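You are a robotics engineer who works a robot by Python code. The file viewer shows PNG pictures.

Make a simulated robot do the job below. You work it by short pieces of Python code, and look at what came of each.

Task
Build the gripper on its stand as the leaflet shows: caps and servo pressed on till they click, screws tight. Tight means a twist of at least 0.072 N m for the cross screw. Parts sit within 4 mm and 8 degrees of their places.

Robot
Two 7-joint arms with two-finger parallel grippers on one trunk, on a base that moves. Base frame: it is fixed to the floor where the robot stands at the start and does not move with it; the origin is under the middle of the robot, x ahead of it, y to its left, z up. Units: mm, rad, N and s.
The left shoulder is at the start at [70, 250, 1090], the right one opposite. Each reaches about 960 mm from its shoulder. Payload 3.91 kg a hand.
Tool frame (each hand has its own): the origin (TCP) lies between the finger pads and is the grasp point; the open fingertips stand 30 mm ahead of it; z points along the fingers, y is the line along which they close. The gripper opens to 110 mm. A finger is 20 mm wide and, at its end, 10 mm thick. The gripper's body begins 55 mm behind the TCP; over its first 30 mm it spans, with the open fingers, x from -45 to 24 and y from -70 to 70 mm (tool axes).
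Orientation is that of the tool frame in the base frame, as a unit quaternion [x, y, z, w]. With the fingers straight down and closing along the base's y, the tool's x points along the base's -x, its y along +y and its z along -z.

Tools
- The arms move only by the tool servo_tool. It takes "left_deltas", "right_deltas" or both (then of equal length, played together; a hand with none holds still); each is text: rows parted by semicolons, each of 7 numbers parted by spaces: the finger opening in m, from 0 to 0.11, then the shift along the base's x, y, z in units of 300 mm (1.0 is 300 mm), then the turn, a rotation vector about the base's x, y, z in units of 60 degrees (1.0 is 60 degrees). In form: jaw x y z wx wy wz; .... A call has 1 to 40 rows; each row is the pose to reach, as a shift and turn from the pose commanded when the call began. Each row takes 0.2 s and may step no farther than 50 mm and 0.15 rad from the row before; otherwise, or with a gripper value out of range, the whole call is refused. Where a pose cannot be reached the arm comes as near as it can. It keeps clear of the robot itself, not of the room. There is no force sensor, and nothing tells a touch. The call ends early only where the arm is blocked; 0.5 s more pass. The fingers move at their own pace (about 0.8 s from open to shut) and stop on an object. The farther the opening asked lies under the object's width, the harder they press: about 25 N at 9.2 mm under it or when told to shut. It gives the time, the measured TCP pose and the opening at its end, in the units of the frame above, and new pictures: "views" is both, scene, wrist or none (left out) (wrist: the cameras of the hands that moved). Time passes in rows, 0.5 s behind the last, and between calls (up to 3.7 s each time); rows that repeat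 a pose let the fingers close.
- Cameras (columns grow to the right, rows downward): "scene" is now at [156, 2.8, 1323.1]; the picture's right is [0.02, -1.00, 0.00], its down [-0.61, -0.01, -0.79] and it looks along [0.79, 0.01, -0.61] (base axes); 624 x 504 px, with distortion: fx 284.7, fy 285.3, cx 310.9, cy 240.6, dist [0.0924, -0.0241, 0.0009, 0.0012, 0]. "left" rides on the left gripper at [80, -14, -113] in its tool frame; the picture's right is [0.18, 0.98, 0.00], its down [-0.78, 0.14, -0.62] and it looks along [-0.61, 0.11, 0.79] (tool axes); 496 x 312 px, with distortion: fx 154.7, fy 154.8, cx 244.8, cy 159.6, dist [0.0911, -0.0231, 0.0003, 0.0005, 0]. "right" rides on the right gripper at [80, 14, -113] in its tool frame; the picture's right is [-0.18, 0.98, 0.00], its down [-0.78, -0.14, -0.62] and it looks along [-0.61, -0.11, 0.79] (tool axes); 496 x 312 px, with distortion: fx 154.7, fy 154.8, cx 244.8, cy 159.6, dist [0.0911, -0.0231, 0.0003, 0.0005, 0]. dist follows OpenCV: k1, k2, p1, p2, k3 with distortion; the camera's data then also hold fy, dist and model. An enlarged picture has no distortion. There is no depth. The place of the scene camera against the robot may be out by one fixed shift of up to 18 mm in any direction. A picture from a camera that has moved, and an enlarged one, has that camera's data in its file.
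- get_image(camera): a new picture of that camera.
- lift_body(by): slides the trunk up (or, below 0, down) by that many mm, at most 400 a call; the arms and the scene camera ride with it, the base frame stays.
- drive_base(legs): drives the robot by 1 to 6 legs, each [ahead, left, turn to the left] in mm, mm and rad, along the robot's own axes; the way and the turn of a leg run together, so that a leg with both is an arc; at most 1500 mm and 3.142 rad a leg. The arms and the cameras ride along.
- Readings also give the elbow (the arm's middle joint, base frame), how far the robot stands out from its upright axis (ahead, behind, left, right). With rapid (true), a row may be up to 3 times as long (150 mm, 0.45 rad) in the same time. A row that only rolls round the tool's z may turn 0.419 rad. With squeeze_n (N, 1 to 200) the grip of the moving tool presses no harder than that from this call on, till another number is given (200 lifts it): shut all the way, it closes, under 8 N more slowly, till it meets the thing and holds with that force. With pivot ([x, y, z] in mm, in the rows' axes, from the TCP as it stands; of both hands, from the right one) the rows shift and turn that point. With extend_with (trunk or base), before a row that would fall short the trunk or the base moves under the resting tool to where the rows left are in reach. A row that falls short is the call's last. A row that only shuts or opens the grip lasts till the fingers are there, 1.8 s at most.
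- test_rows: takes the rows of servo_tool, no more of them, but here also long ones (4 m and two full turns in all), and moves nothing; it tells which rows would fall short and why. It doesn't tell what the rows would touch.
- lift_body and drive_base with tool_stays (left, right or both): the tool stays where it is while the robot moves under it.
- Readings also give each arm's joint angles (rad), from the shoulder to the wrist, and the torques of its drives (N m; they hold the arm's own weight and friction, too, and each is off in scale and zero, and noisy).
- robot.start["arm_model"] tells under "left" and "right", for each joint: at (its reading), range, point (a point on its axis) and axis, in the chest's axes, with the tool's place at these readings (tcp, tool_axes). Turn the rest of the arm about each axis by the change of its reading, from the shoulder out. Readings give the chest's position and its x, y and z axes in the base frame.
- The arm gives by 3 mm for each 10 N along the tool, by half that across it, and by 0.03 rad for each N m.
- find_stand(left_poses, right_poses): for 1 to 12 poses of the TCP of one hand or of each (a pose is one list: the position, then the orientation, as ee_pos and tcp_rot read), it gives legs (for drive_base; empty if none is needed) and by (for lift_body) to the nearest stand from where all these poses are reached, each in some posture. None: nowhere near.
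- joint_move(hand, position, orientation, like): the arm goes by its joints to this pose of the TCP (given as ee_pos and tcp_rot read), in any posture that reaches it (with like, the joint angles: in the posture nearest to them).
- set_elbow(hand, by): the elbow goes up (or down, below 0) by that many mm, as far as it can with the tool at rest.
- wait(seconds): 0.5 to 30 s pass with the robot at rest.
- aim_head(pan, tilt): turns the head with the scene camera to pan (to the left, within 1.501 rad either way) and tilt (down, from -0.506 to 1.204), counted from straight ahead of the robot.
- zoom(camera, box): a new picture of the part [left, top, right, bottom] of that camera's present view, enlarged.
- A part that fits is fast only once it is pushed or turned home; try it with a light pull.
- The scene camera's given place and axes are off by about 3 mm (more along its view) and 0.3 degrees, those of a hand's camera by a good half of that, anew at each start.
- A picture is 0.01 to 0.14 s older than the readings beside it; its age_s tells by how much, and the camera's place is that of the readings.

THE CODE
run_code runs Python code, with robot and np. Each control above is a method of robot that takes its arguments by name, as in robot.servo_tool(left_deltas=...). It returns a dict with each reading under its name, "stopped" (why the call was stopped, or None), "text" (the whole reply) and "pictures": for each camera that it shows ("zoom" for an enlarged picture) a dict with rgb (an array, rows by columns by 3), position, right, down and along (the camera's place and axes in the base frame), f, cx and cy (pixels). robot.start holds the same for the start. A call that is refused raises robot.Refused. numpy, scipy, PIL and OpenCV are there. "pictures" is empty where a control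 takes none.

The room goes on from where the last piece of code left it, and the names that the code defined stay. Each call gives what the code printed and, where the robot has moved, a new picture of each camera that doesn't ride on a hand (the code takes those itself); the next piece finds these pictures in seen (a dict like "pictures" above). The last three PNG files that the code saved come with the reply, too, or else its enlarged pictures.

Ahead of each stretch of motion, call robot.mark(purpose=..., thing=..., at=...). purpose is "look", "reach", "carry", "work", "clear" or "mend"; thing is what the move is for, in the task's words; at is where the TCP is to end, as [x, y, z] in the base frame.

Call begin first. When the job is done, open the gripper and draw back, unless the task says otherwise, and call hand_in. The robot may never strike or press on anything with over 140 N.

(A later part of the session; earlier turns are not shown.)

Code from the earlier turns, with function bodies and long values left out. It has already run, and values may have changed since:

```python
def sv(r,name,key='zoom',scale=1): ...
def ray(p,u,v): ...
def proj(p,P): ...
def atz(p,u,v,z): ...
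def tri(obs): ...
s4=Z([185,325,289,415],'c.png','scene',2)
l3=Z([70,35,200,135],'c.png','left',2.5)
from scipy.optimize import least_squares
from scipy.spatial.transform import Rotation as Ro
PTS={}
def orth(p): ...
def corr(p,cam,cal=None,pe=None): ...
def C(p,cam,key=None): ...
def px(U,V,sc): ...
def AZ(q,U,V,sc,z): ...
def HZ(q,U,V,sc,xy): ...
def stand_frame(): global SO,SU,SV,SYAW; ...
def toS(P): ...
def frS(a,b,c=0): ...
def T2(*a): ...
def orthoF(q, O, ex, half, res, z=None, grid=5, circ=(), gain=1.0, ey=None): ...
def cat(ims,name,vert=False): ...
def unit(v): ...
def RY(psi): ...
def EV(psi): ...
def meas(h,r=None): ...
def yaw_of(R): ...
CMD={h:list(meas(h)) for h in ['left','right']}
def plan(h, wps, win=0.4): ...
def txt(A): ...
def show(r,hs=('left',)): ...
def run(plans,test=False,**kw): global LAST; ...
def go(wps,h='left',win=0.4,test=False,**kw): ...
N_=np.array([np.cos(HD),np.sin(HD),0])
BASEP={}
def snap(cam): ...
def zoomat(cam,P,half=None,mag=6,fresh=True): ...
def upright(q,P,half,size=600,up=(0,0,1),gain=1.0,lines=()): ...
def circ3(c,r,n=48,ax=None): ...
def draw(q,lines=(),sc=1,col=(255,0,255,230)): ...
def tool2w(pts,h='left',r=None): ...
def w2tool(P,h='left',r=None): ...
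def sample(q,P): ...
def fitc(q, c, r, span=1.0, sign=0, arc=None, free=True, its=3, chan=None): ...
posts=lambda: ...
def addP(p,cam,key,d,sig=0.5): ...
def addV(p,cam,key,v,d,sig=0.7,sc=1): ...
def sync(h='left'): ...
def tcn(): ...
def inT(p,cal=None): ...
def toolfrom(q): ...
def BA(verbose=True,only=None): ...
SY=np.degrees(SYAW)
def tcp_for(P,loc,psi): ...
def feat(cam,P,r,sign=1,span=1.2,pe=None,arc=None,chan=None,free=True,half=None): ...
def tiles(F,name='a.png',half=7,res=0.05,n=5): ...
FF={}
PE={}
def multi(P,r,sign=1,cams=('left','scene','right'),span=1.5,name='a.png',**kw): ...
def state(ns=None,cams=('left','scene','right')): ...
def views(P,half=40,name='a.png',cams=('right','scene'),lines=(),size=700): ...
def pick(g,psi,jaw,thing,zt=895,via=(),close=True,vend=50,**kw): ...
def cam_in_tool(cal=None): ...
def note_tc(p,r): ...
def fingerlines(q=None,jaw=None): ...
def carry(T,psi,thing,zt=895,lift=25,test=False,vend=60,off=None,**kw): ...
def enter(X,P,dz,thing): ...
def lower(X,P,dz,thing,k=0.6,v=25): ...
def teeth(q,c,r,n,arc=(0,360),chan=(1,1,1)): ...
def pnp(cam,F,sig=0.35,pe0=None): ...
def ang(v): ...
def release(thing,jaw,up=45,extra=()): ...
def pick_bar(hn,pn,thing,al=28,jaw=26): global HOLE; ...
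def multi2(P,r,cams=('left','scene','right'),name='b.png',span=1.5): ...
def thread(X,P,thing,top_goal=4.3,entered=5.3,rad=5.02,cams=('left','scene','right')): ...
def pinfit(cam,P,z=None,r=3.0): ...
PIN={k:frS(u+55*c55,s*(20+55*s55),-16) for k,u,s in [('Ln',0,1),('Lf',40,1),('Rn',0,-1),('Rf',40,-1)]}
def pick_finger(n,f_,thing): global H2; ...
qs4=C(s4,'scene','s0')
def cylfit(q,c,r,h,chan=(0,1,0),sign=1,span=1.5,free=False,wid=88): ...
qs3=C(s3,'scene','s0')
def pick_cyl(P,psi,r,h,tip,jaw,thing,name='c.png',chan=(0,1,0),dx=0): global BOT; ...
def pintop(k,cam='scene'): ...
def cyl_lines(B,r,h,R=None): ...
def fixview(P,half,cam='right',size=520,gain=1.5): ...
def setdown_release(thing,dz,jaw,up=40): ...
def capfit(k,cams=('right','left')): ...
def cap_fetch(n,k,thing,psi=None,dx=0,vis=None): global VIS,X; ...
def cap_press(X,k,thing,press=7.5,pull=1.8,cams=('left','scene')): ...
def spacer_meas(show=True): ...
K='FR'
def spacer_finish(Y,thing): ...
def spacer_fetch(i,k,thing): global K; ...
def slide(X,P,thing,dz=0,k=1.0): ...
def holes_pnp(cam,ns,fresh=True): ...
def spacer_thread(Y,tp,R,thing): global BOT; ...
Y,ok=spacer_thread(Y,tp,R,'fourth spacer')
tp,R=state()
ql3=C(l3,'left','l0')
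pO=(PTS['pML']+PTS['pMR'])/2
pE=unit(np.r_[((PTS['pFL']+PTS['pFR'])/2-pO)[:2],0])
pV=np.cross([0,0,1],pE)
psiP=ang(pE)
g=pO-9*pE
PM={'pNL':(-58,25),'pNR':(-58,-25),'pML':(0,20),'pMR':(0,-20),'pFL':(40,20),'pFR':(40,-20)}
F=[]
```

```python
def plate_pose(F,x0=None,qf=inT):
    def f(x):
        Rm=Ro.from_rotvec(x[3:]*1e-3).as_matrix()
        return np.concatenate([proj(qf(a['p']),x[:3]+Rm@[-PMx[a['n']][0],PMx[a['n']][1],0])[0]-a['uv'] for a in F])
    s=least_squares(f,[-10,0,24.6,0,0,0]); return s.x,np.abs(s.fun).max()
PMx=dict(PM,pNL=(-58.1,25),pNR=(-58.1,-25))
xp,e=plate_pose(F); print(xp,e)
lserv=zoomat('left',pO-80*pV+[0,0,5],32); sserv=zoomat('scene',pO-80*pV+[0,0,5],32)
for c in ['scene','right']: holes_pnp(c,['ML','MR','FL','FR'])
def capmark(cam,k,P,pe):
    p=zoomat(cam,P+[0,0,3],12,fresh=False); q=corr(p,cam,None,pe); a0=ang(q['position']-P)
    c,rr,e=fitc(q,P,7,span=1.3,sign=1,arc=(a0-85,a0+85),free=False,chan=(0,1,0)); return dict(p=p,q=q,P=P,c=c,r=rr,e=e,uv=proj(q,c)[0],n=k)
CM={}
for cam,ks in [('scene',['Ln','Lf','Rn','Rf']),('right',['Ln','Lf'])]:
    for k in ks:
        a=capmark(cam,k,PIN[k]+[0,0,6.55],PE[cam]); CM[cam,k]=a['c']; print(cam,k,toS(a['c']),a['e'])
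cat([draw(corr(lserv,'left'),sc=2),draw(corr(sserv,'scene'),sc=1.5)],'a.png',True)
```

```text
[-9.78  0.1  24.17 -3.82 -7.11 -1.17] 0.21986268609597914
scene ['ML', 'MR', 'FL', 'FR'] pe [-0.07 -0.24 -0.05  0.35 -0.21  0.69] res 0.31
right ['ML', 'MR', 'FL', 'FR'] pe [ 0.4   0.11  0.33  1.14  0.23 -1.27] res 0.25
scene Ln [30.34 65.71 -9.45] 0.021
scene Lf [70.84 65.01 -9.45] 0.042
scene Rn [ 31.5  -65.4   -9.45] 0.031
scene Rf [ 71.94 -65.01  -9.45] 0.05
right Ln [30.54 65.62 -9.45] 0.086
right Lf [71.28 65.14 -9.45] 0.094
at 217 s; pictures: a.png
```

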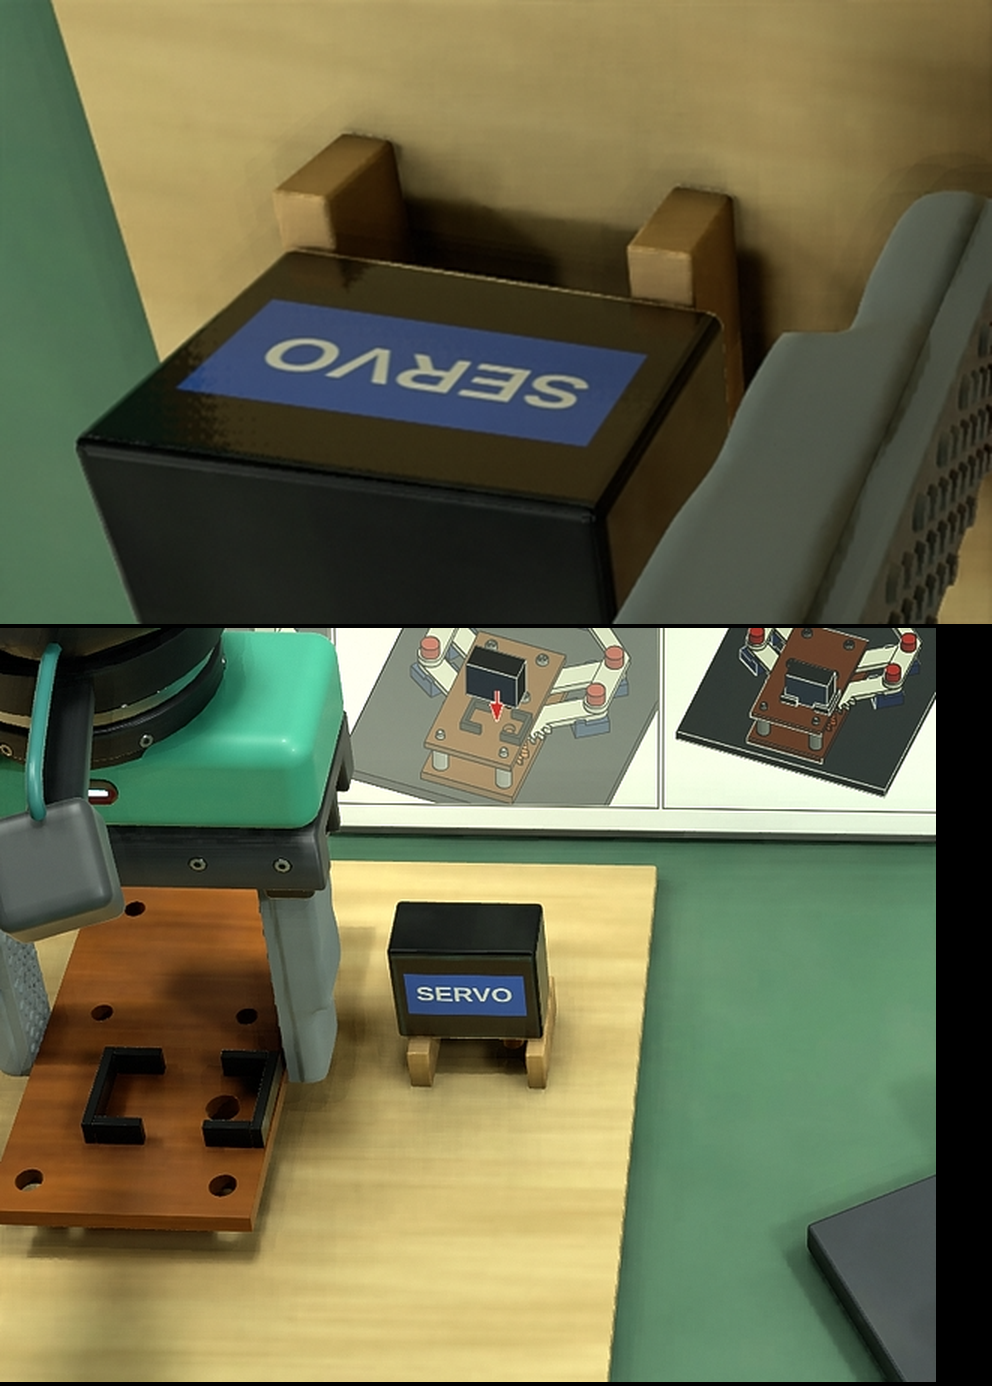

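```python
OFFS=np.array([0.1,-0.4,-0.5])
T=tcp_for(frS(0,0,19),xp[:3],SY); r=carry(T,SY,'top plate',zt=903,lift=48)
def caps_pnp(cam,ks):
    snap(cam); F=[capmark(cam,k,CM[cam,k],PE[cam]) for k in ks]; F=[a for a in F if a['e']<0.13 and np.linalg.norm(a['c']-a['P'])<1.2]
    if F: pe,res=pnp(cam,F); PE[cam]=pe; print(cam,[a['n'] for a in F],pe,np.abs(res).max().round(2))
    else: print(cam,'no caps')
def plate_meas():
    caps_pnp('scene',['Ln','Lf','Rn','Rf']); caps_pnp('right',['Ln','Lf']); holes_pnp('left',[])
    tp,R=toolfrom(corr(BASEP['left'],'left',None,PE['left'])); Rm=Ro.from_rotvec(xp[3:]*1e-3).as_matrix()
    W={n:tp+R@(xp[:3]+Rm@[-PMx[n][0],PMx[n][1],0]) for n in PM}; FA=[]
    for n in PM:
        for cam in ['scene','right']:
            a=feat(cam,W[n],3.7 if 'N' in n else 2.95,0,span=1.5,pe=PE[cam]); a['n']=n;a['cam']=cam; FA.append(a)
            print(n,cam,toS(a['c']),a['r'],a['e'])
    tiles(FA[::2]+FA[1::2],'a.png',n=6); return W,FA
W,FA=plate_meas()
l=zoomat('left',[W['pNL'],W['pNR']],14); draw(corr(l,'left',None,PE['left']),[circ3(PTS[n],1.75) for n in ('NL','NR')]+[circ3(W[n],3.7) for n in ('pNL','pNR')],2.5).save('b.png')
```

```text
left t 220.5 p [ 687.9 -150.2  869.1] yaw 11.71 tz [-2.19  1.79] err [ 0.13  0.92 -1.52] [ 1.78  2.2  -4.4 ] jaw 67.4 q [1.426, -0.049, -1.484, 1.553, 1.424, -1.66, 2.053] tq [17.9, -1.28, 8.89, 1.98, -0.13, -0.15, -0.18]  
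scene ['Ln', 'Lf'] [-0.09 -0.07  0.08  0.42 -0.25  0.27] 0.06
right no caps
left no marks
pNL scene [-57.96  26.15  19.24] 3.52 0.02
pNL right [-57.9   26.62  19.24] 3.45 0.045
pNR scene [-58.28 -23.96  18.77] 3.51 0.023
pNR right [-58.33 -23.49  18.77] 3.45 0.049
pML scene [ 0.33 21.06 19.38] 3.83 0.161
pML right [ 0.14 21.07 19.38] 2.8 0.057
pMR scene [ -0.37 -19.14  19.01] 2.94 0.032
pMR right [ -0.01 -18.89  19.01] 2.83 0.051
pFL scene [39.77 20.69 19.52] 2.91 0.018
pFL right [40.02 20.61 19.52] 2.78 0.068
pFR scene [ 40.47 -19.71  19.14] 2.67 0.173
pFR right [ 39.76 -19.66  19.14] 1.41 0.189
at 221 s; pictures: scene, a.png, b.png
```

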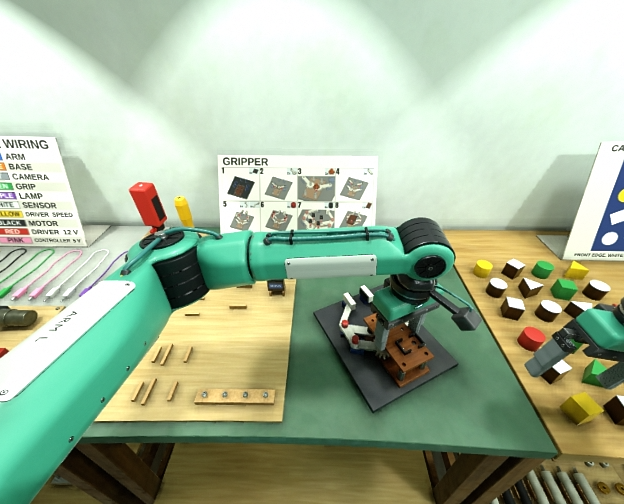

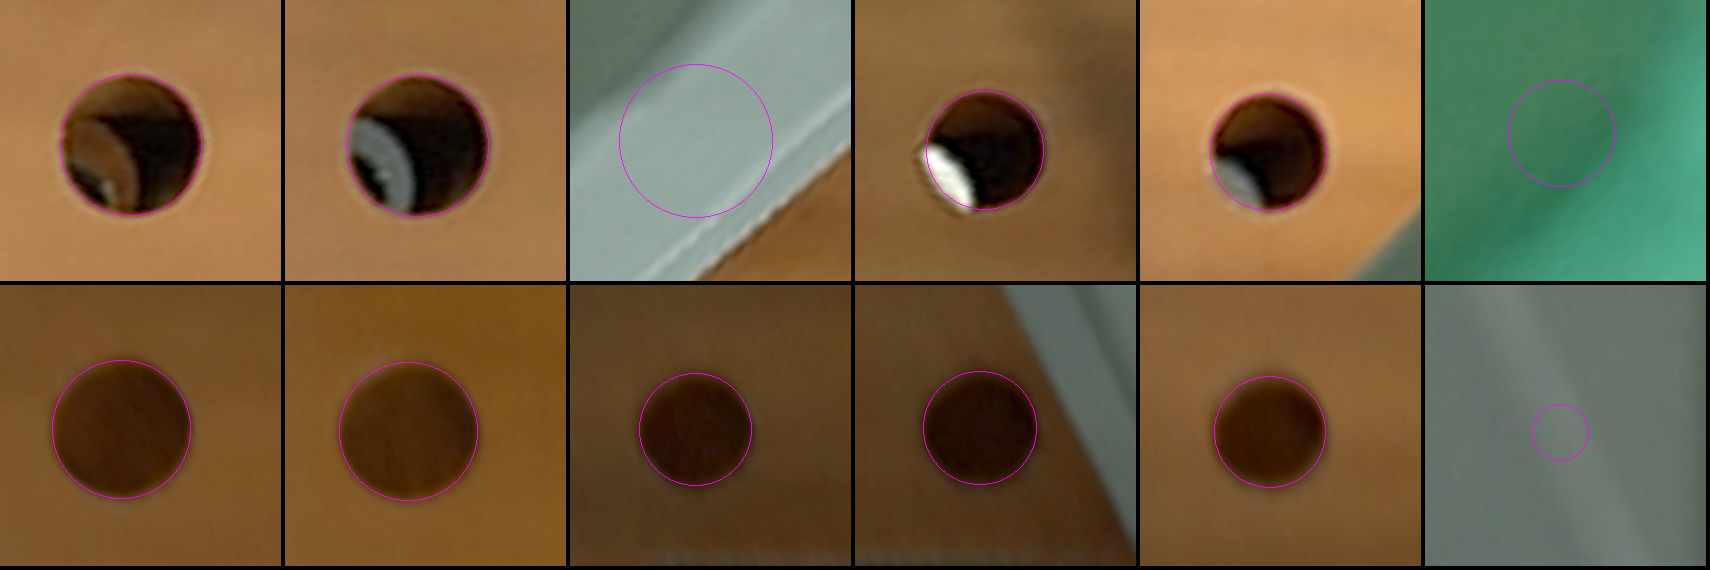

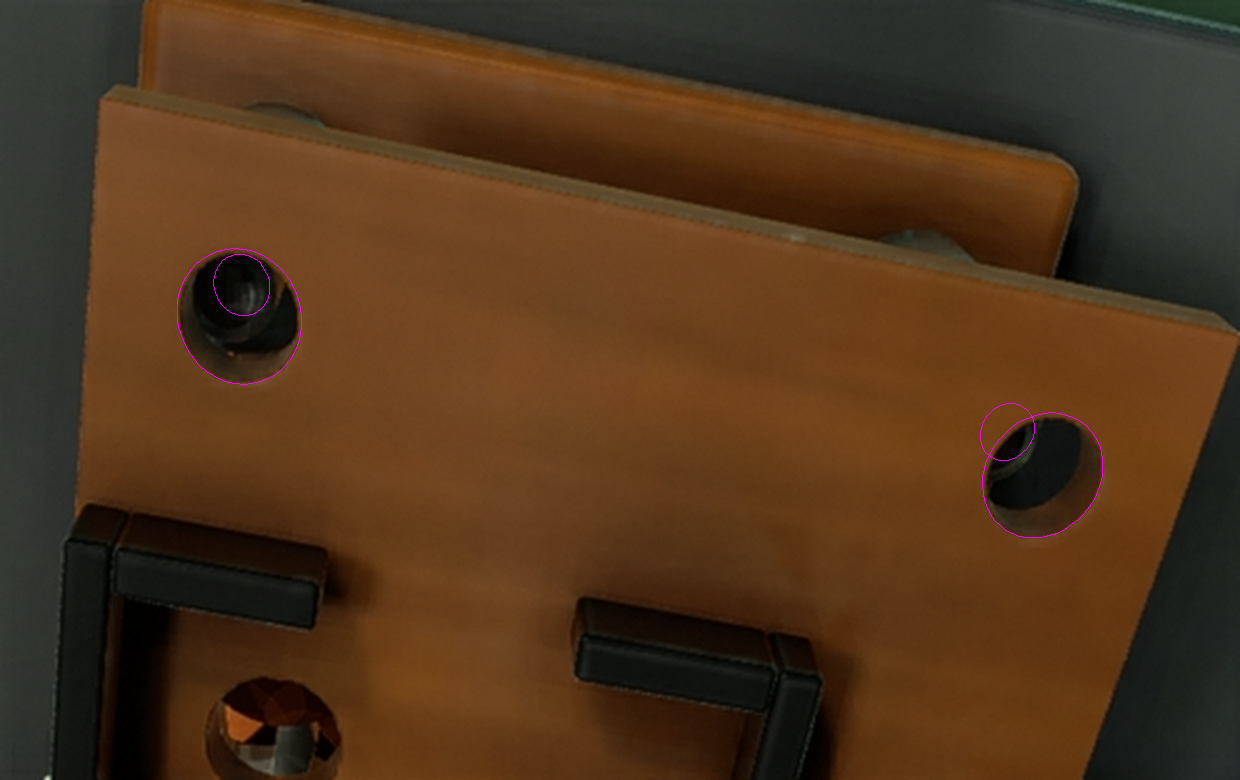

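```python
d=0.1*SU-0.95*SV; Rn_=Ro.from_euler('z',0.33,degrees=True).as_matrix()@CMD['left'][1]
robot.mark(purpose='carry',thing='top plate',at=(CMD['left'][0]+d+[0,0,-11]).tolist())
r=go([dict(d=d+[0,0,-1],R=Rn_,v=6),dict(d=[0,0,-10],v=12)],win=0.2)
W,FA=plate_meas()
l=zoomat('left',[W['pNL'],W['pNR']],14); draw(corr(l,'left',None,PE['left']),[circ3(PTS[n],1.75) for n in ('NL','NR')]+[circ3(W[n],3.7) for n in ('pNL','pNR')],2.5).save('b.png')
```

```text
left t 222.2 p [ 687.9 -151.5  858.3] yaw 12.06 tz [-6.6   5.34] err [-0.16  0.53 -1.32] [ 5.33  6.61 -3.99] jaw 67.4 q [1.41, -0.051, -1.496, 1.545, 1.41, -1.649, 2.056] tq [17.75, -0.71, 8.66, 2.69, -0.25, -0.13, -0.05]  
scene ['Ln', 'Lf', 'Rf'] [ 1.02  0.19  2.28 -0.44 -2.22 -0.78] 0.74
right ['Lf'] [ 0.01 -0.24 -0.05  0.55  0.16 -0.61] 0.01
left no marks
pNL scene [-57.81  24.85   8.53] 3.56 0.045
pNL right [-58.73  24.82   8.53] 3.55 0.066
pNR scene [-57.6  -24.99   8.09] 3.62 0.05
pNR right [-59.01 -25.49   8.09] 3.44 0.122
pML scene [ 0.54 19.17  8.66] 3.64 0.161
pML right [-0.92 19.69  8.66] 2.8 0.044
pMR scene [ -0.11 -19.39   8.3 ] 2.88 0.032
pMR right [ -0.8  -20.33   8.3 ] 2.85 0.057
pFL scene [39.44 20.61  8.78] 2.91 0.027
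pFL right [38.94 19.57  8.78] 2.82 0.068
pFR scene [ 40.89 -21.04   8.42] 2.16 0.143
pFR right [ 40.74 -21.04   8.42] 1.48 0.118
at 222 s; pictures: scene, a.png, b.png
```

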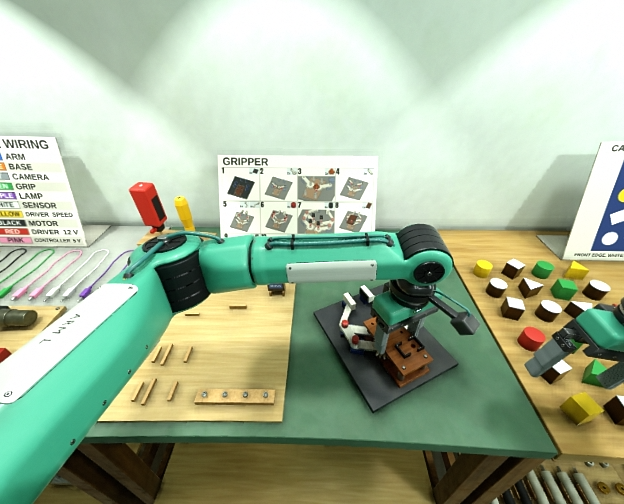

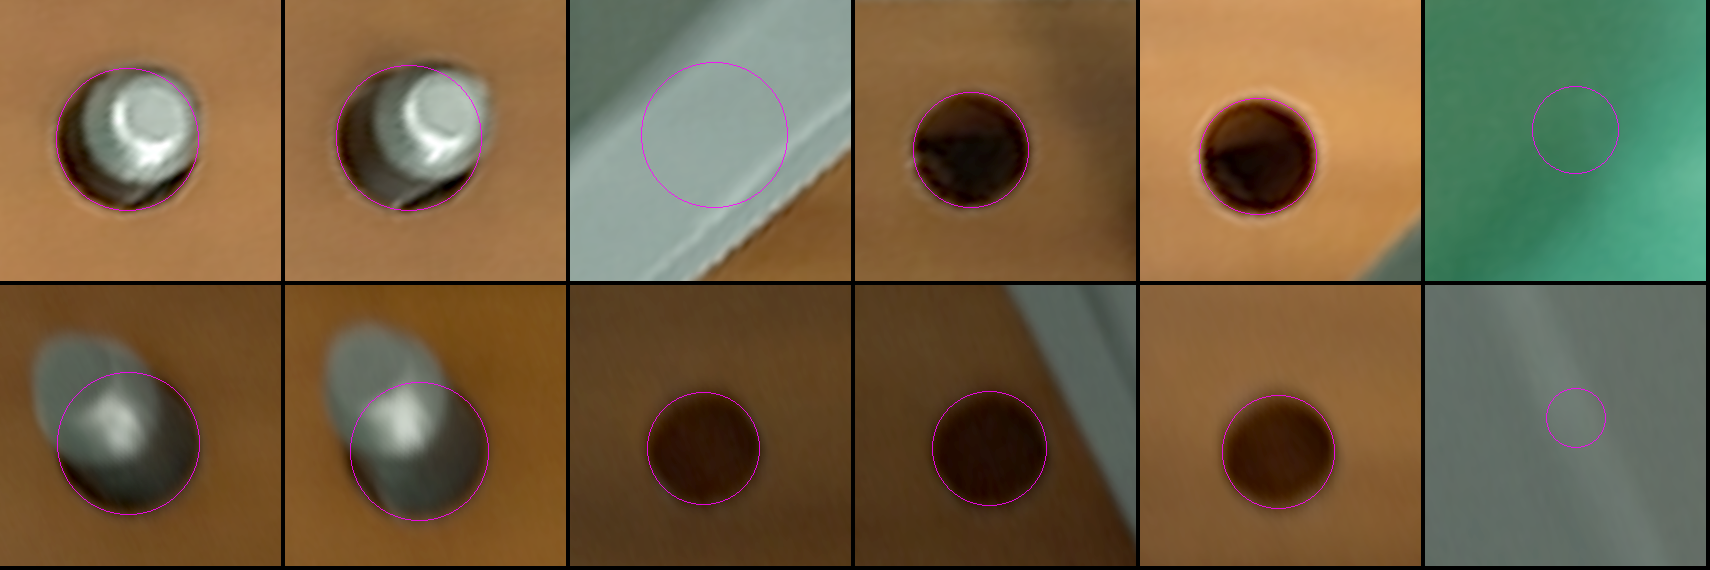

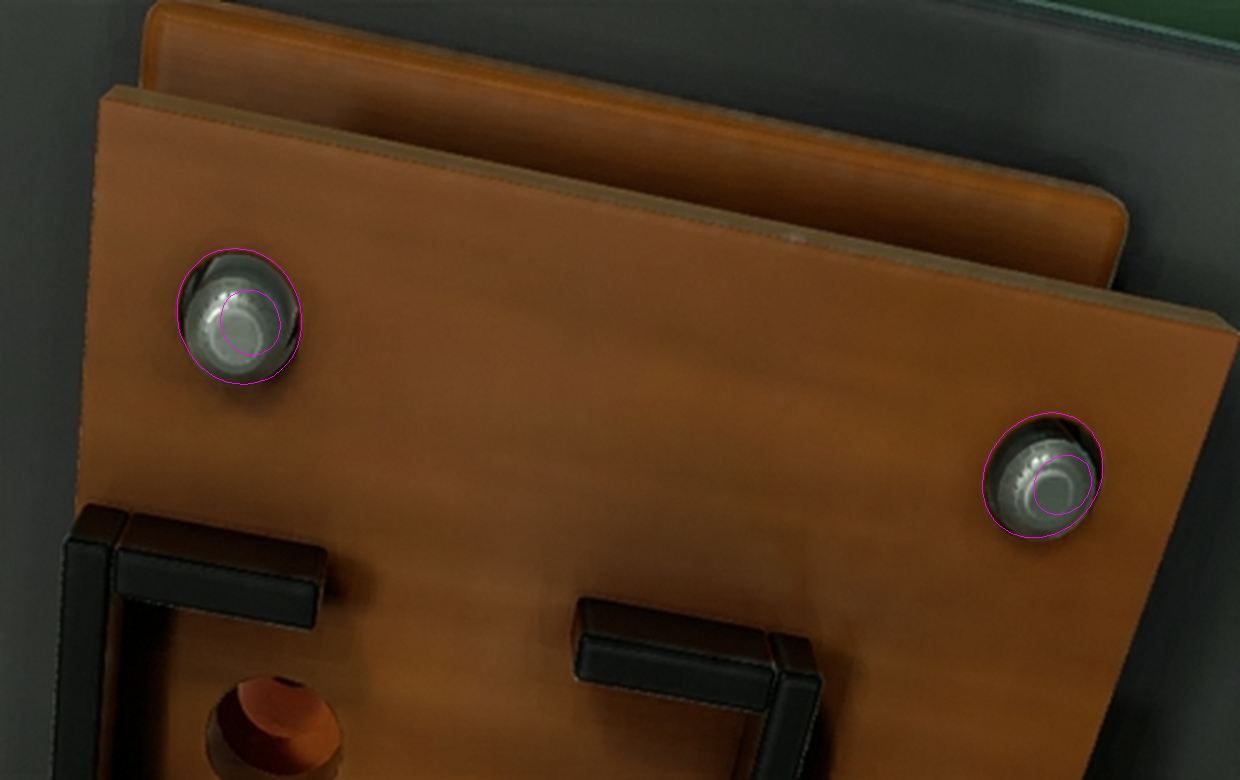

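```python
PE['scene']=np.array([-0.07,-0.17,-0.05,0.4,-0.28,0.5]); caps_pnp('scene',['Ln','Lf'])
for n in ['pMR','pFL']:
    ob=[]
    for a in FA:
        if a['n']==n:
            q=corr(a['p'],a['cam'],None,PE[a['cam']]); ob.append((q,*a['uv']))
    X,e=tri(ob); print(n,toS(X),e)
snap('left'); Fp=[]
for n,(U,V) in dict(NR=(238,334),NL=(1051,493)).items():
    q=corr(l,'left',None,PE['left']); P=AZ(q,U,V,2.5,PTS[n][2]); a=feat('left',P,1.6,0,span=0.6,pe=PE['left'],half=6); a['n']=n; Fp.append(a)
    Rm=Ro.from_rotvec(xp[3:]*1e-3).as_matrix(); qq=inT(a['p']); o,dv=ray(qq,*a['uv']); o=Rm.T@(o-xp[:3]); dv=Rm.T@dv
    print(n,a['r'],[((o+dv*(z-o[2])/dv[2])*[-1,1,-1]).round(2) for z in (-1.5,-2,-2.5)],toS(PTS[n]))
tiles(Fp)
```

```text
scene ['Ln', 'Lf'] [-0.09 -0.08  0.06  0.47 -0.32  0.21] 0.04
pMR [ -0.27 -20.02   7.93] [0.02, 0.02]
pFL [39.63 20.02  8.34] [0.05, 0.05]
NR 1.56 [array([-57.33, -25.03,   1.5 ]), array([-57.44, -24.99,   2.  ]), array([-57.56, -24.95,   2.5 ])] [-58.04 -24.94  10.44]
NL 1.65 [array([-57.09,  25.54,   1.5 ]), array([-57.2,  25.4,   2. ]), array([-57.31,  25.26,   2.5 ])] [-57.99  25.05  10.44]
at 222 s; pictures: a.png
```

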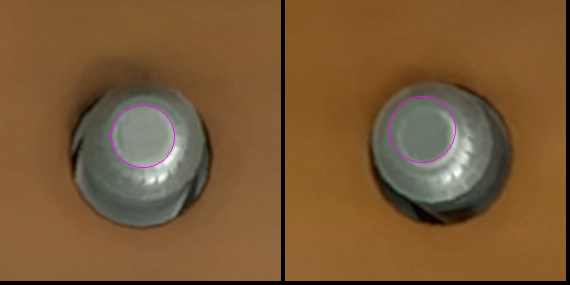

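```python
d=0.45*SU+0.05*SV
robot.mark(purpose='carry',thing='top plate',at=(CMD['left'][0]+d+[0,0,-3.4]).tolist())
r=go([dict(d=d+[0,0,-0.8],v=4),dict(d=[0,0,-2.6],v=8)],win=0.2)
def plate_holes(ns,z=5.5,cams=('scene','right'),fresh=True):
    if fresh: caps_pnp('scene',['Ln','Lf']); caps_pnp('right',['Lf'])
    out={};FA=[]
    for n in ns:
        G=[feat(c,frS(*PM[n],z),2.93,1,span=1.5,pe=PE[c]) for c in cams]; FA+=G
        X,e=tri([(a['q'],*a['uv']) for a in G]); out[n]=X; print(n,toS(X),e,[(a['r'],a['e']) for a in G])
    tiles(FA,'a.png',n=4); return out
PH=plate_holes(['pMR','pFL'])
```

```text
left t 223.3 p [ 688.5 -151.9  856. ] yaw 12.17 tz [-4.19  1.57] err [ 0.01 -0.01 -0.22] [ 1.56  4.19 -2.  ] jaw 67.4 q [1.407, -0.051, -1.497, 1.543, 1.405, -1.646, 2.054] tq [17.0, -2.02, 7.22, 2.07, -0.12, 0.03, -0.18]  
scene ['Ln', 'Lf'] [-0.09 -0.09  0.09  0.52 -0.21  0.26] 0.06
right ['Lf'] [-0.02 -0.23 -0.01  0.51 -0.02 -0.6 ] 0.01
pMR [  0.21 -20.56   5.95] [0.01, 0.01] [(np.float64(2.92), 0.029), (np.float64(2.85), 0.071)]
pFL [40.2  19.51  6.3 ] [0.04, 0.04] [(np.float64(2.93), 0.022), (np.float64(2.81), 0.063)]
at 223 s; pictures: scene, a.png
```

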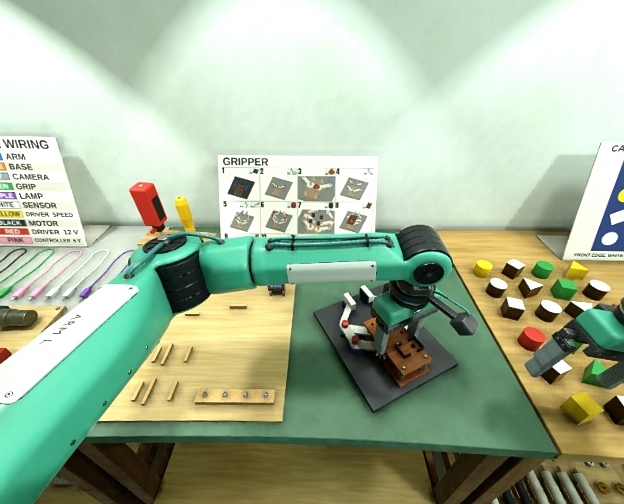

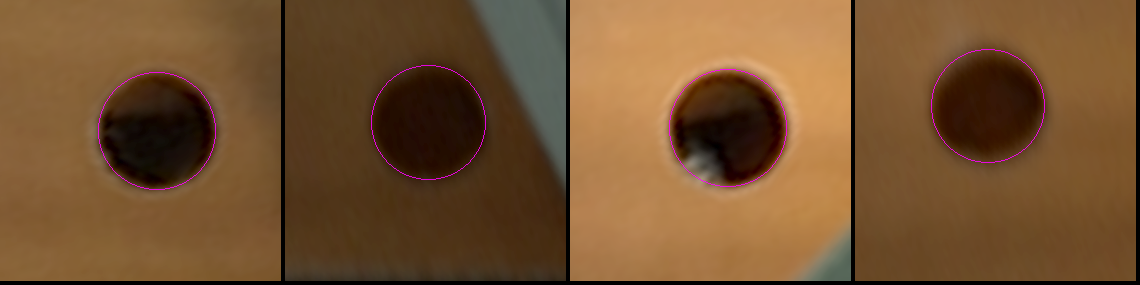

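```python
d=0.45*SV-0.1*SU+np.array([0,0,0.4])
r=go([dict(d=d,v=3)],win=0.2)
PH=plate_holes(['pMR','pFL'],z=6)
```

```text
left t 223.9 p [ 688.5 -151.9  856. ] yaw 12.17 tz [-4.19  1.57] err [ 0.2  -0.43 -0.62] [ 1.56  4.19 -2.  ] jaw 67.4 q [1.407, -0.051, -1.497, 1.545, 1.405, -1.646, 2.054] tq [17.41, -1.71, 7.47, 2.96, -0.03, -0.3, -0.08]  
scene ['Lf'] [-0.06 -0.08  0.03  0.4  -0.32  0.05] 0.0
right ['Lf'] [ 0.01 -0.23 -0.05  0.53  0.15 -0.59] 0.01
pMR [  0.21 -20.59   5.96] [0.01, 0.01] [(np.float64(2.91), 0.043), (np.float64(2.85), 0.055)]
pFL [40.18 19.46  6.27] [0.05, 0.05] [(np.float64(2.92), 0.026), (np.float64(2.81), 0.071)]
at 224 s; pictures: scene, a.png
```

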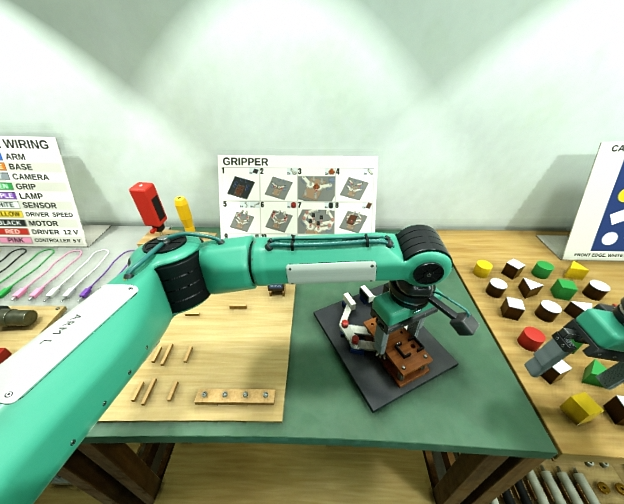

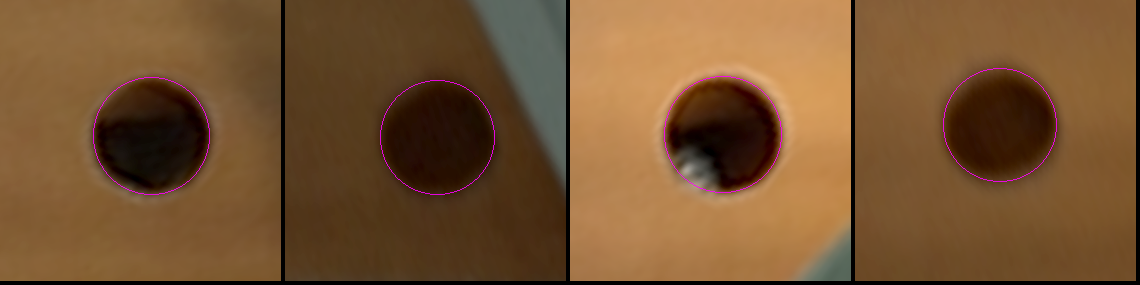

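```python
release('top plate',78,up=45)
caps_pnp('scene',['Ln','Lf','Rf']); holes_pnp('left',[])
PH=plate_holes(['pML','pMR','pFL','pFR'],z=6)
SCR=[AZ(qs4,U,V,2,803) for U,V in [(280,773),(508,780),(737,786),(968,793)]]; print(SCR)
ims=[]
for P in (SCR[0],SCR[3]):
    p=zoomat('scene',P,15); ims.append(draw(upright(corr(p,'scene',None,PE['scene']),P-[0,0,4],16,500)))
p=zoomat('right',SCR[3],15); ims.append(draw(upright(corr(p,'right',None,PE['right']),SCR[3]-[0,0,4],16,500,gain=1.3)))
cat(ims,'b.png')
l=zoomat('left',[frS(0,20,6),frS(0,-20,6),frS(-58,25,6),frS(-58,-25,6)],10); draw(corr(l,'left'),sc=2.5).save('c.png')
```

```text
left t 225.6 p [ 688.7 -152.2  900.7] yaw 12.17 tz [-6.39  3.34] err [ 0.4  -0.73 -0.92] [ 3.34  6.4  -2.  ] jaw 77.7 q [1.452, -0.054, -1.447, 1.552, 1.452, -1.696, 2.063] tq [18.59, -1.78, 8.35, 2.26, -0.07, -0.27, -0.06]  
scene ['Ln', 'Lf'] [-0.08 -0.08  0.07  0.34 -0.51 -0.11] 0.04
left no marks
scene ['Ln', 'Lf'] [-0.08 -0.08  0.07  0.34 -0.5  -0.11] 0.05
right ['Lf'] [-0.01 -0.24 -0.03  0.54  0.07 -0.62] 0.01
pML [ 0.1  19.44  5.94] [0.1, 0.1] [(np.float64(2.87), 0.075), (np.float64(2.81), 0.062)]
pMR [  0.28 -20.55   5.85] [0.09, 0.09] [(np.float64(2.94), 0.032), (np.float64(2.82), 0.057)]
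pFL [40.13 19.47  5.88] [0.09, 0.09] [(np.float64(2.94), 0.024), (np.float64(2.8), 0.071)]
pFR [ 39.86 -20.29   5.65] [0.54, 0.54] [(np.float64(2.78), 0.165), (np.float64(2.78), 0.065)]
[array([692.44, 209.  , 803.  ]), array([682.88, 174.57, 803.  ]), array([673.47, 140.11, 803.  ]), array([663.87, 105.46, 803.  ])]
at 226 s; pictures: scene, a.png, b.png, c.png
```

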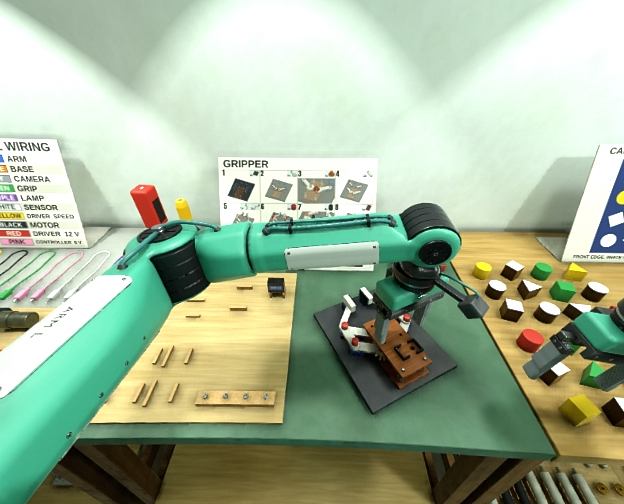

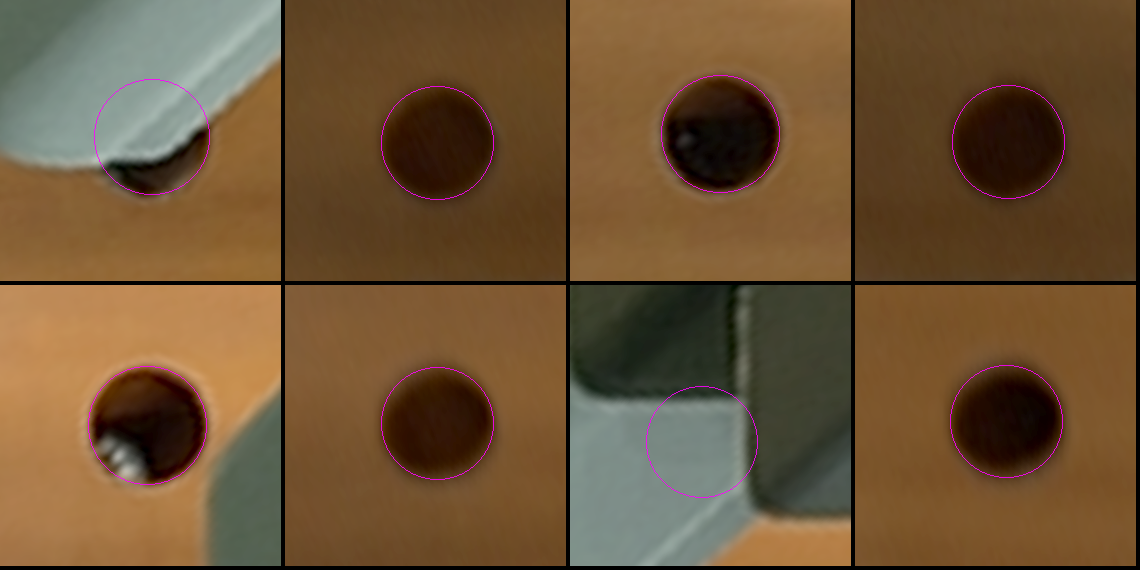

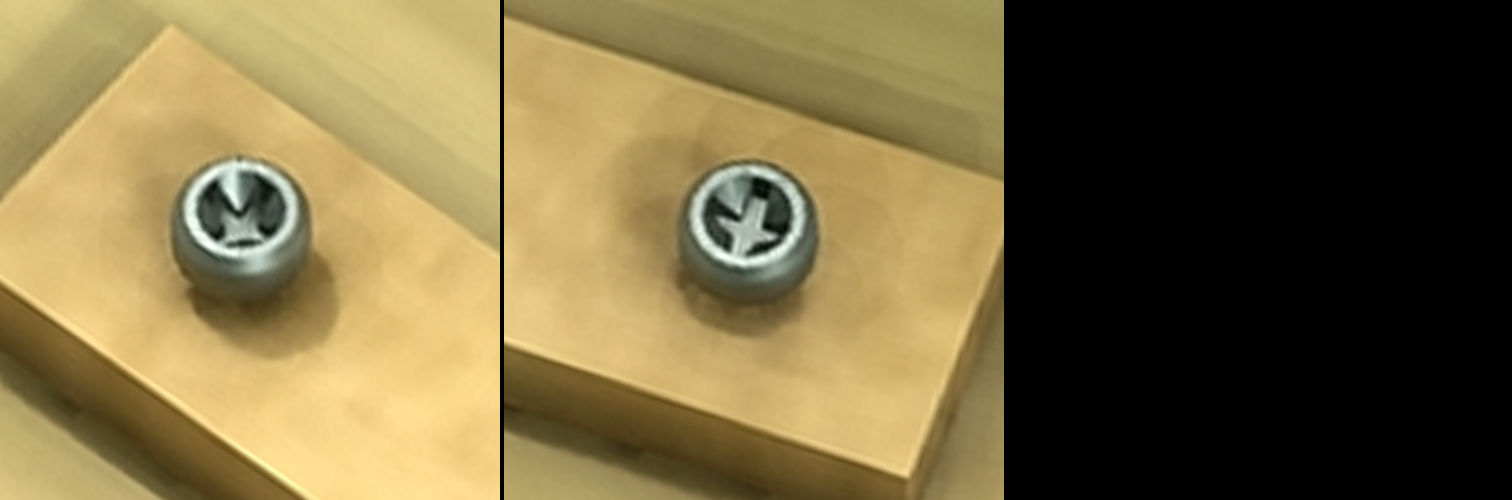

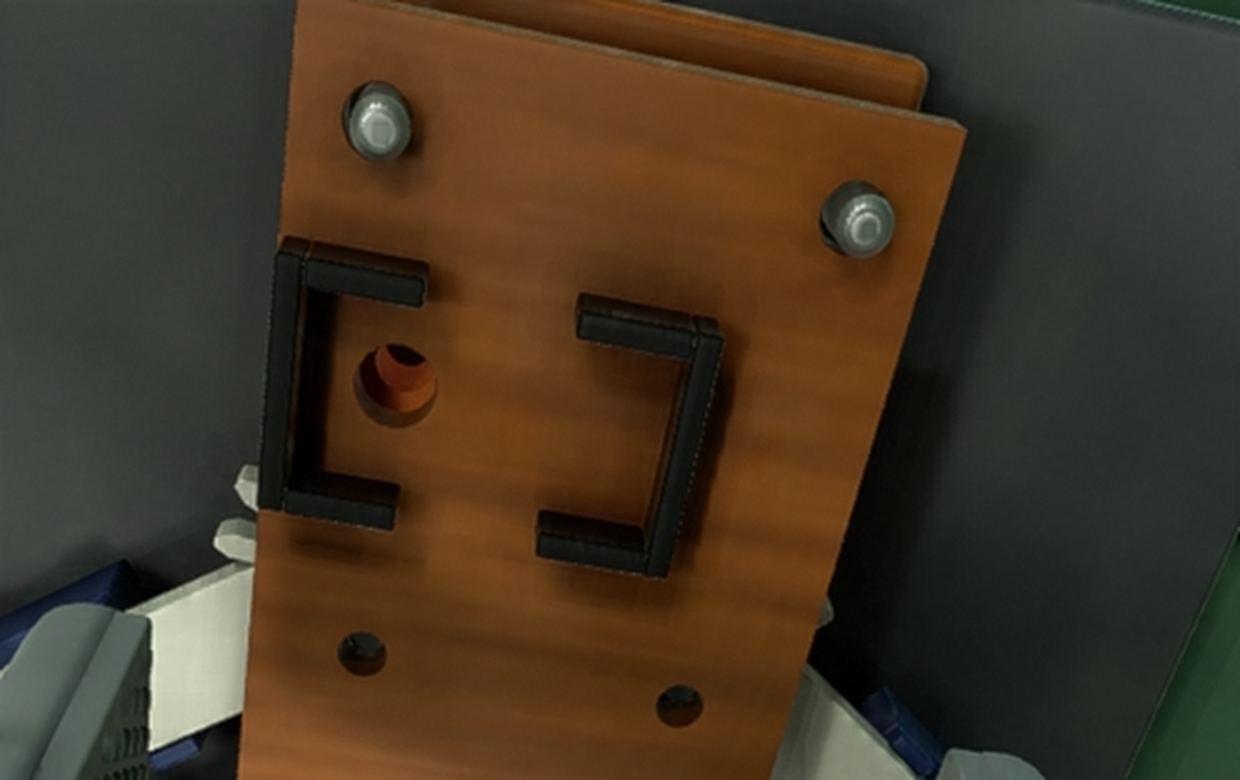

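```python
PH['pFR']=frS(40.28,-20.53,5.88)
def plate_pnp(cam,ns=('pML','pMR','pFL','pFR'),fresh=True):
    if fresh: snap(cam)
    pe0=PE.get(cam,np.zeros(6)).copy()
    if cam=='left':
        q=corr(BASEP[cam],cam); tp,R=toolfrom(q); dl=CMD['left'][0]+[0.2,-0.3,-0.3]-tp
        if abs(dl[2])>3.5: dl[2]=0
        pe0=np.r_[orth(q).T@dl*0.7,0,-0.5,1.5]
    F=[]
    for n in ns:
        try:
            if n[0]=='p': a=dict(feat(cam,PH[n],2.93,1,span=1.5,pe=pe0),n=n); ok=abs(a['r']-2.9)<0.18 and a['e']<(0.09 if cam=='right' else 0.05)
            elif n=='hole': a=dict(feat(cam,PH[n],PHR,1,span=1.5,pe=pe0),n=n); ok=abs(a['r']-PHR)<0.2 and a['e']<0.09
            else: a=capmark(cam,n,CM.get((cam,n),CM['scene',n]),pe0); ok=a['e']<0.1 and np.linalg.norm(a['c']-a['P'])<1.5; a['sig']=0.6
        except Exception as ex: ok=False
        if ok: F.append(a)
    FF[cam]=F
    if not F: print(cam,'no marks'); PE[cam]=pe0; return
    pe,res=pnp(cam,F); print(cam,[a['n'] for a in F],'pe',pe,'res',np.abs(res).max().round(2)); PE[cam]=pe
plate_pnp('left',('pML','pMR','pFL','pFR','Ln','Rn'))
ims=[];VV=[]
for P in (SCR[0],SCR[3]):
    p=zoomat('left',P,12); v=upright(corr(p,'left',None,PE['left']),P-[0,0,4],16,600); VV.append(v); ims.append(draw(v))
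cat(ims,'a.png')
a=feat('left',frS(-32.3,-20.5,5.9),4.5,1,span=1.2,pe=PE['left']); print(toS(a['c']),a['r'],a['e']); PH['hole']=a['c']; PHR=a['r']
l=zoomat('left',[frS(-32,25,14),frS(-32,-35,14)],18); orthoF(corr(l,'left',None,PE['left']),frS(-32.5,-10,5.9),SU,(25,35),0.06).save('b.png')
```

```text
left ['pML', 'pMR', 'pFL', 'pFR', 'Ln'] pe [ 0.37  0.19 -1.44  0.44  0.31  1.51] res 0.23
[-32.26 -20.56   5.9 ] 4.55 0.056
at 226 s; pictures: a.png, b.png
```

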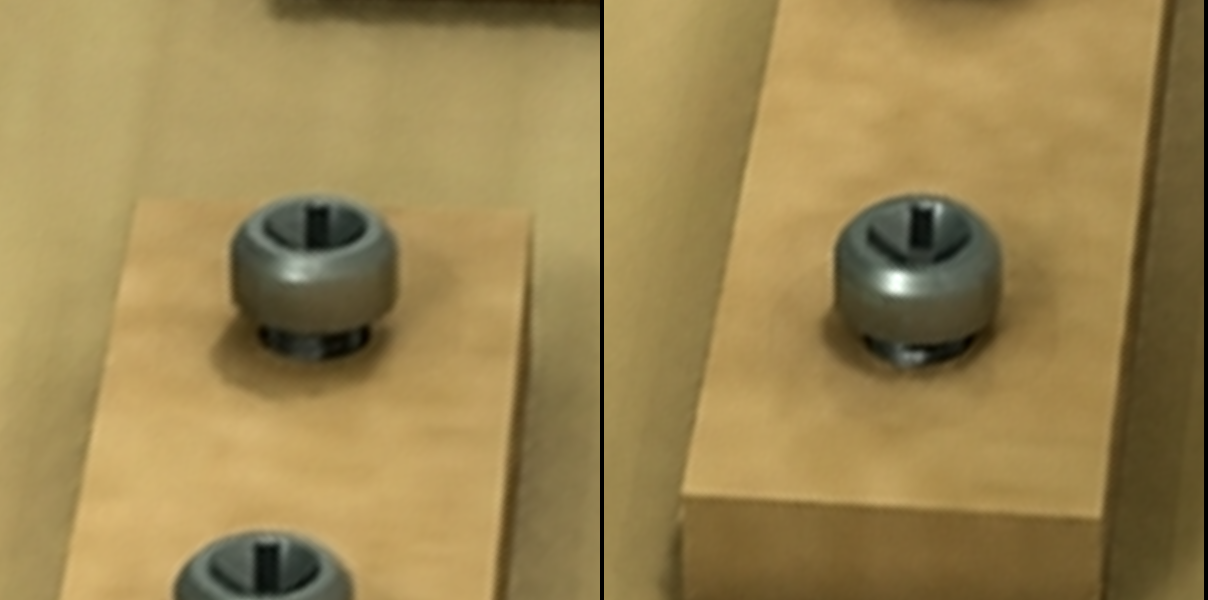

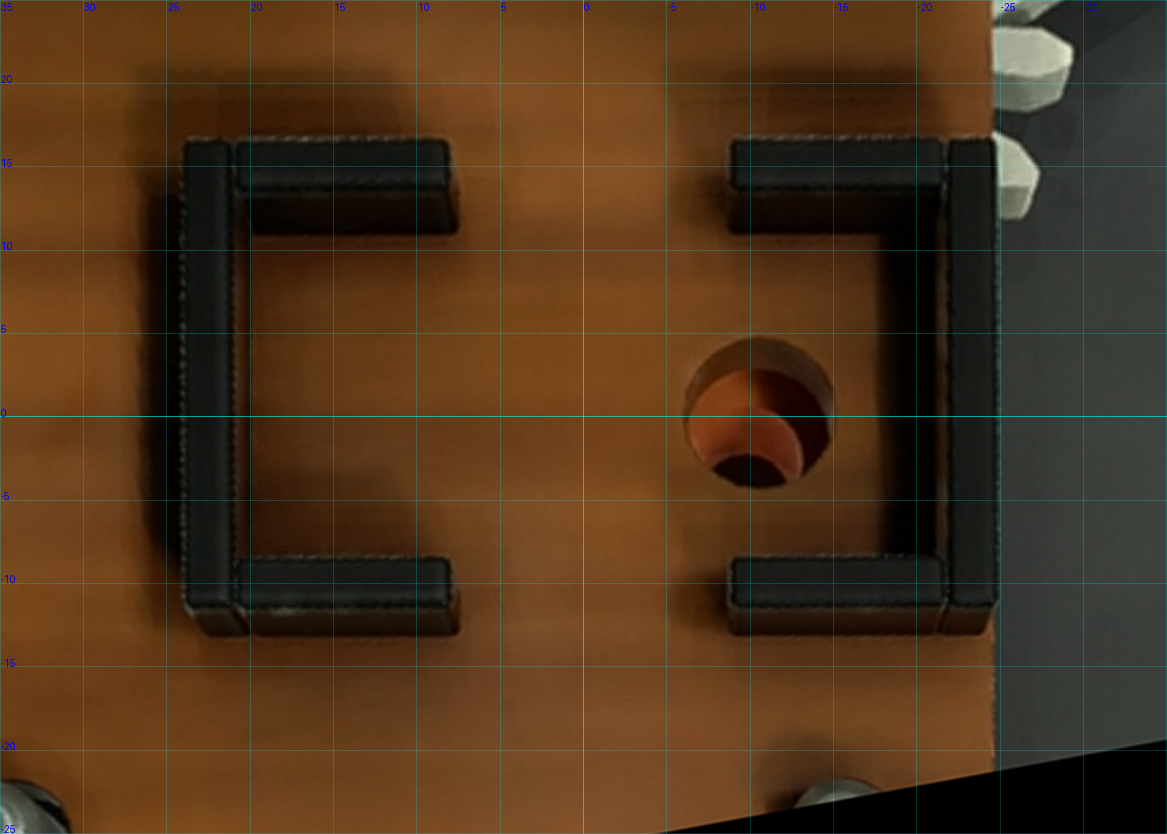

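```python
SC2=[]
for P,v,(U,V) in zip((SCR[0],SCR[3]),VV,[(316,226),(315,230)]):
    q=C(s4,'scene','s0'); c,rr,e=fitc(q,P,3.0,span=0.8,sign=1); 
    X,e2=tri([(q,*proj(q,c)[0]),(v,U,V)]); print(rr,e,X,e2); SC2.append(X)
zs=np.mean([x[2] for x in SC2]); ims=[]
for i in range(4):
    q=qs4; o,dv=ray(q,*proj(q,SCR[i])[0]); P=o+dv*(zs-o[2])/dv[2]; c,rr,e=fitc(q,P,3.0,span=0.8,sign=1); SCR[i]=c; print(c,rr,e)
    ims.append(orthoF(q,c,N_,7,0.05,grid=0,circ=[(0,0,rr)]))
cat(ims,'a.png')
print('head bottom/ block',HZ(VV[1],315,305,1,SC2[1]),HZ(VV[1],315,345,1,SC2[1]))
X,e=tri([(VV[1],1100-604,519),(qs4,*px(1058,888,2))]); print('block corner',X,e)
sd=zoomat('scene',[[1120,330,830],[1120,330,1010],[1100,255,830]],30); draw(corr(sd,'scene'),sc=2).save('b.png')
```

```text
2.85 0.037 [693.21 209.82 802.72] [0.34, 0.34]
2.86 0.021 [664.52 105.94 802.95] [0.31, 0.31]
[692.76 209.73 802.83] 2.86 0.033
[683.26 175.13 802.83] 2.87 0.027
[673.75 140.52 802.83] 2.87 0.024
[664.24 105.89 802.83] 2.86 0.02
head bottom/ block (np.float64(798.2), np.float64(0.27)) (np.float64(795.52), np.float64(0.27))
block corner [664.54  95.5  785.78] [9.37, 9.37]
at 226 s; pictures: a.png, b.png
```

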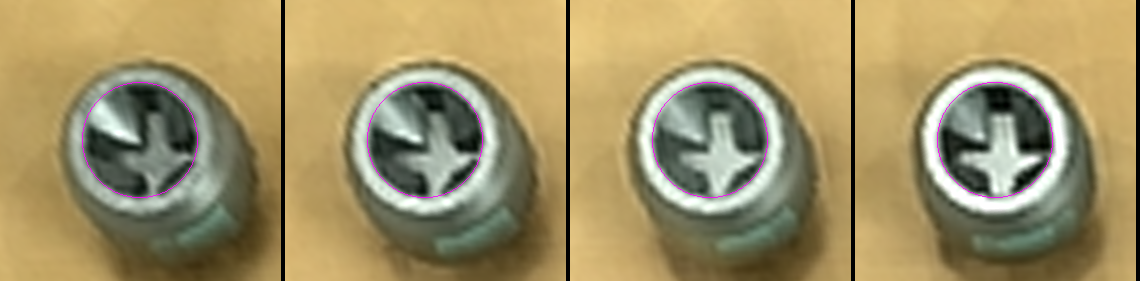

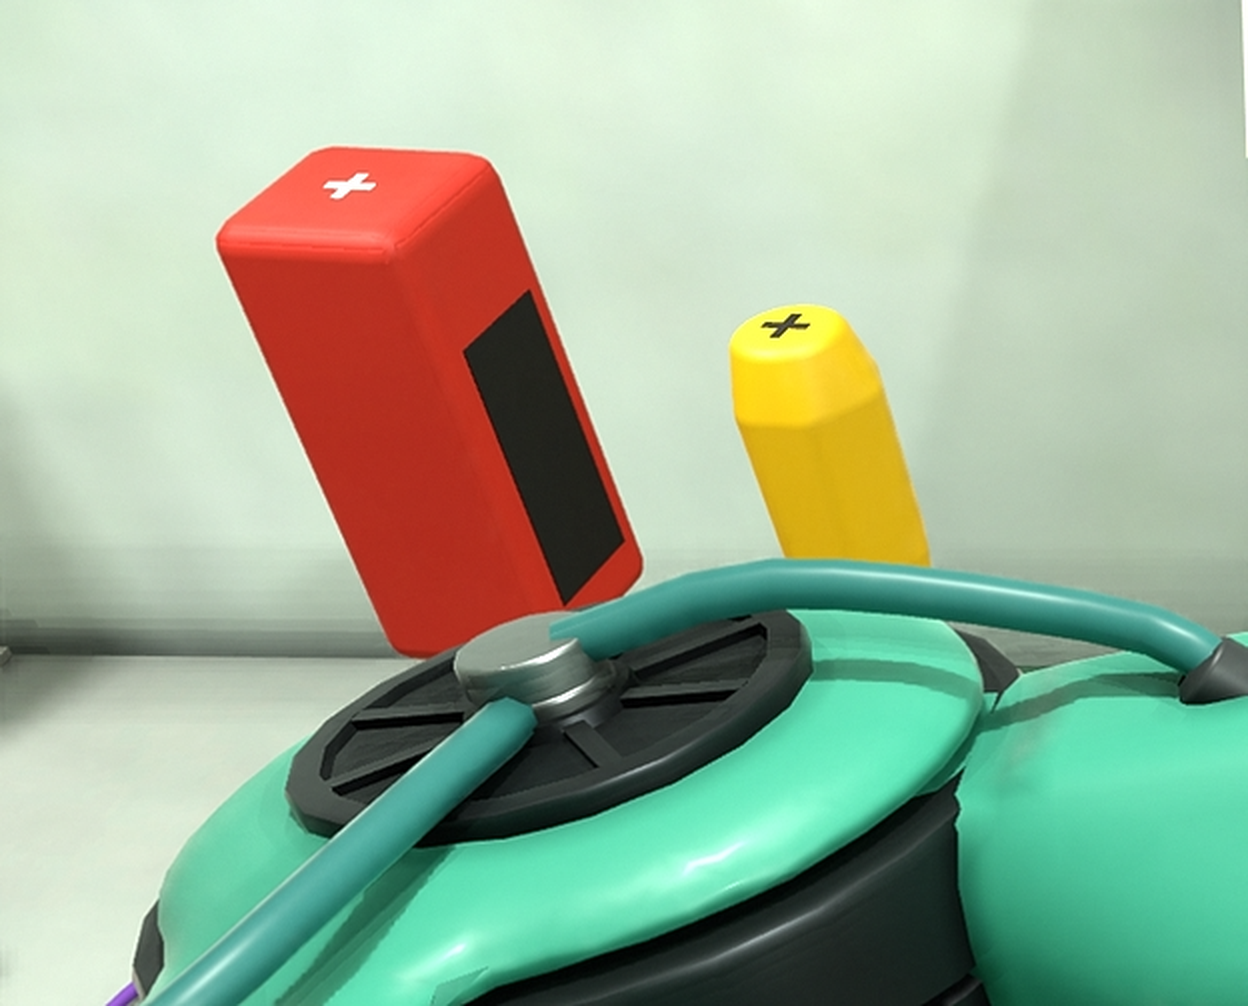

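```python
OFFB=np.array([0.1,0.0,-0.4])
def pick_screw(i,thing,psi=None):
    global HEAD
    g=SCR[i]+[0,0,24.6]
    pick(g,SY if psi is None else psi,19,thing,zt=888)
    l=zoomat('left',SCR[i]-[0,0,4],10); q=corr(l,'left'); tp,R=toolfrom(q)
    c,rr,e=fitc(q,tp+R@[0,0,24.4],2.87,span=1.6,sign=1); HEAD=atz(inT(l),*proj(q,c)[0],24.4); print(rr,e,HEAD,tp-CMD['left'][0])
    draw(upright(q,c-[0,0,3],16,700,gain=1.3),[circ3(c,2.87),circ3(c-[0,0,5],4.5)]).save('c.png')
pick_screw(3,'first screw')
```

```text
left t 229.6 p [662.5 105.6 826.6] yaw 12.06 tz [1.15 8.17] err [-1.64 -0.29 -1.23] [ 8.17 -1.16  1.77] jaw 8.1 q [1.288, 0.571, -1.511, 2.253, 1.328, -1.653, 2.135] tq [15.21, -0.12, 7.34, 3.26, -0.19, 0.14, -0.14]  
3.21 0.102 [-1.71 -0.06 24.4 ] [-1.2  -1.39 -0.96]
at 230 s; pictures: scene, c.png
```

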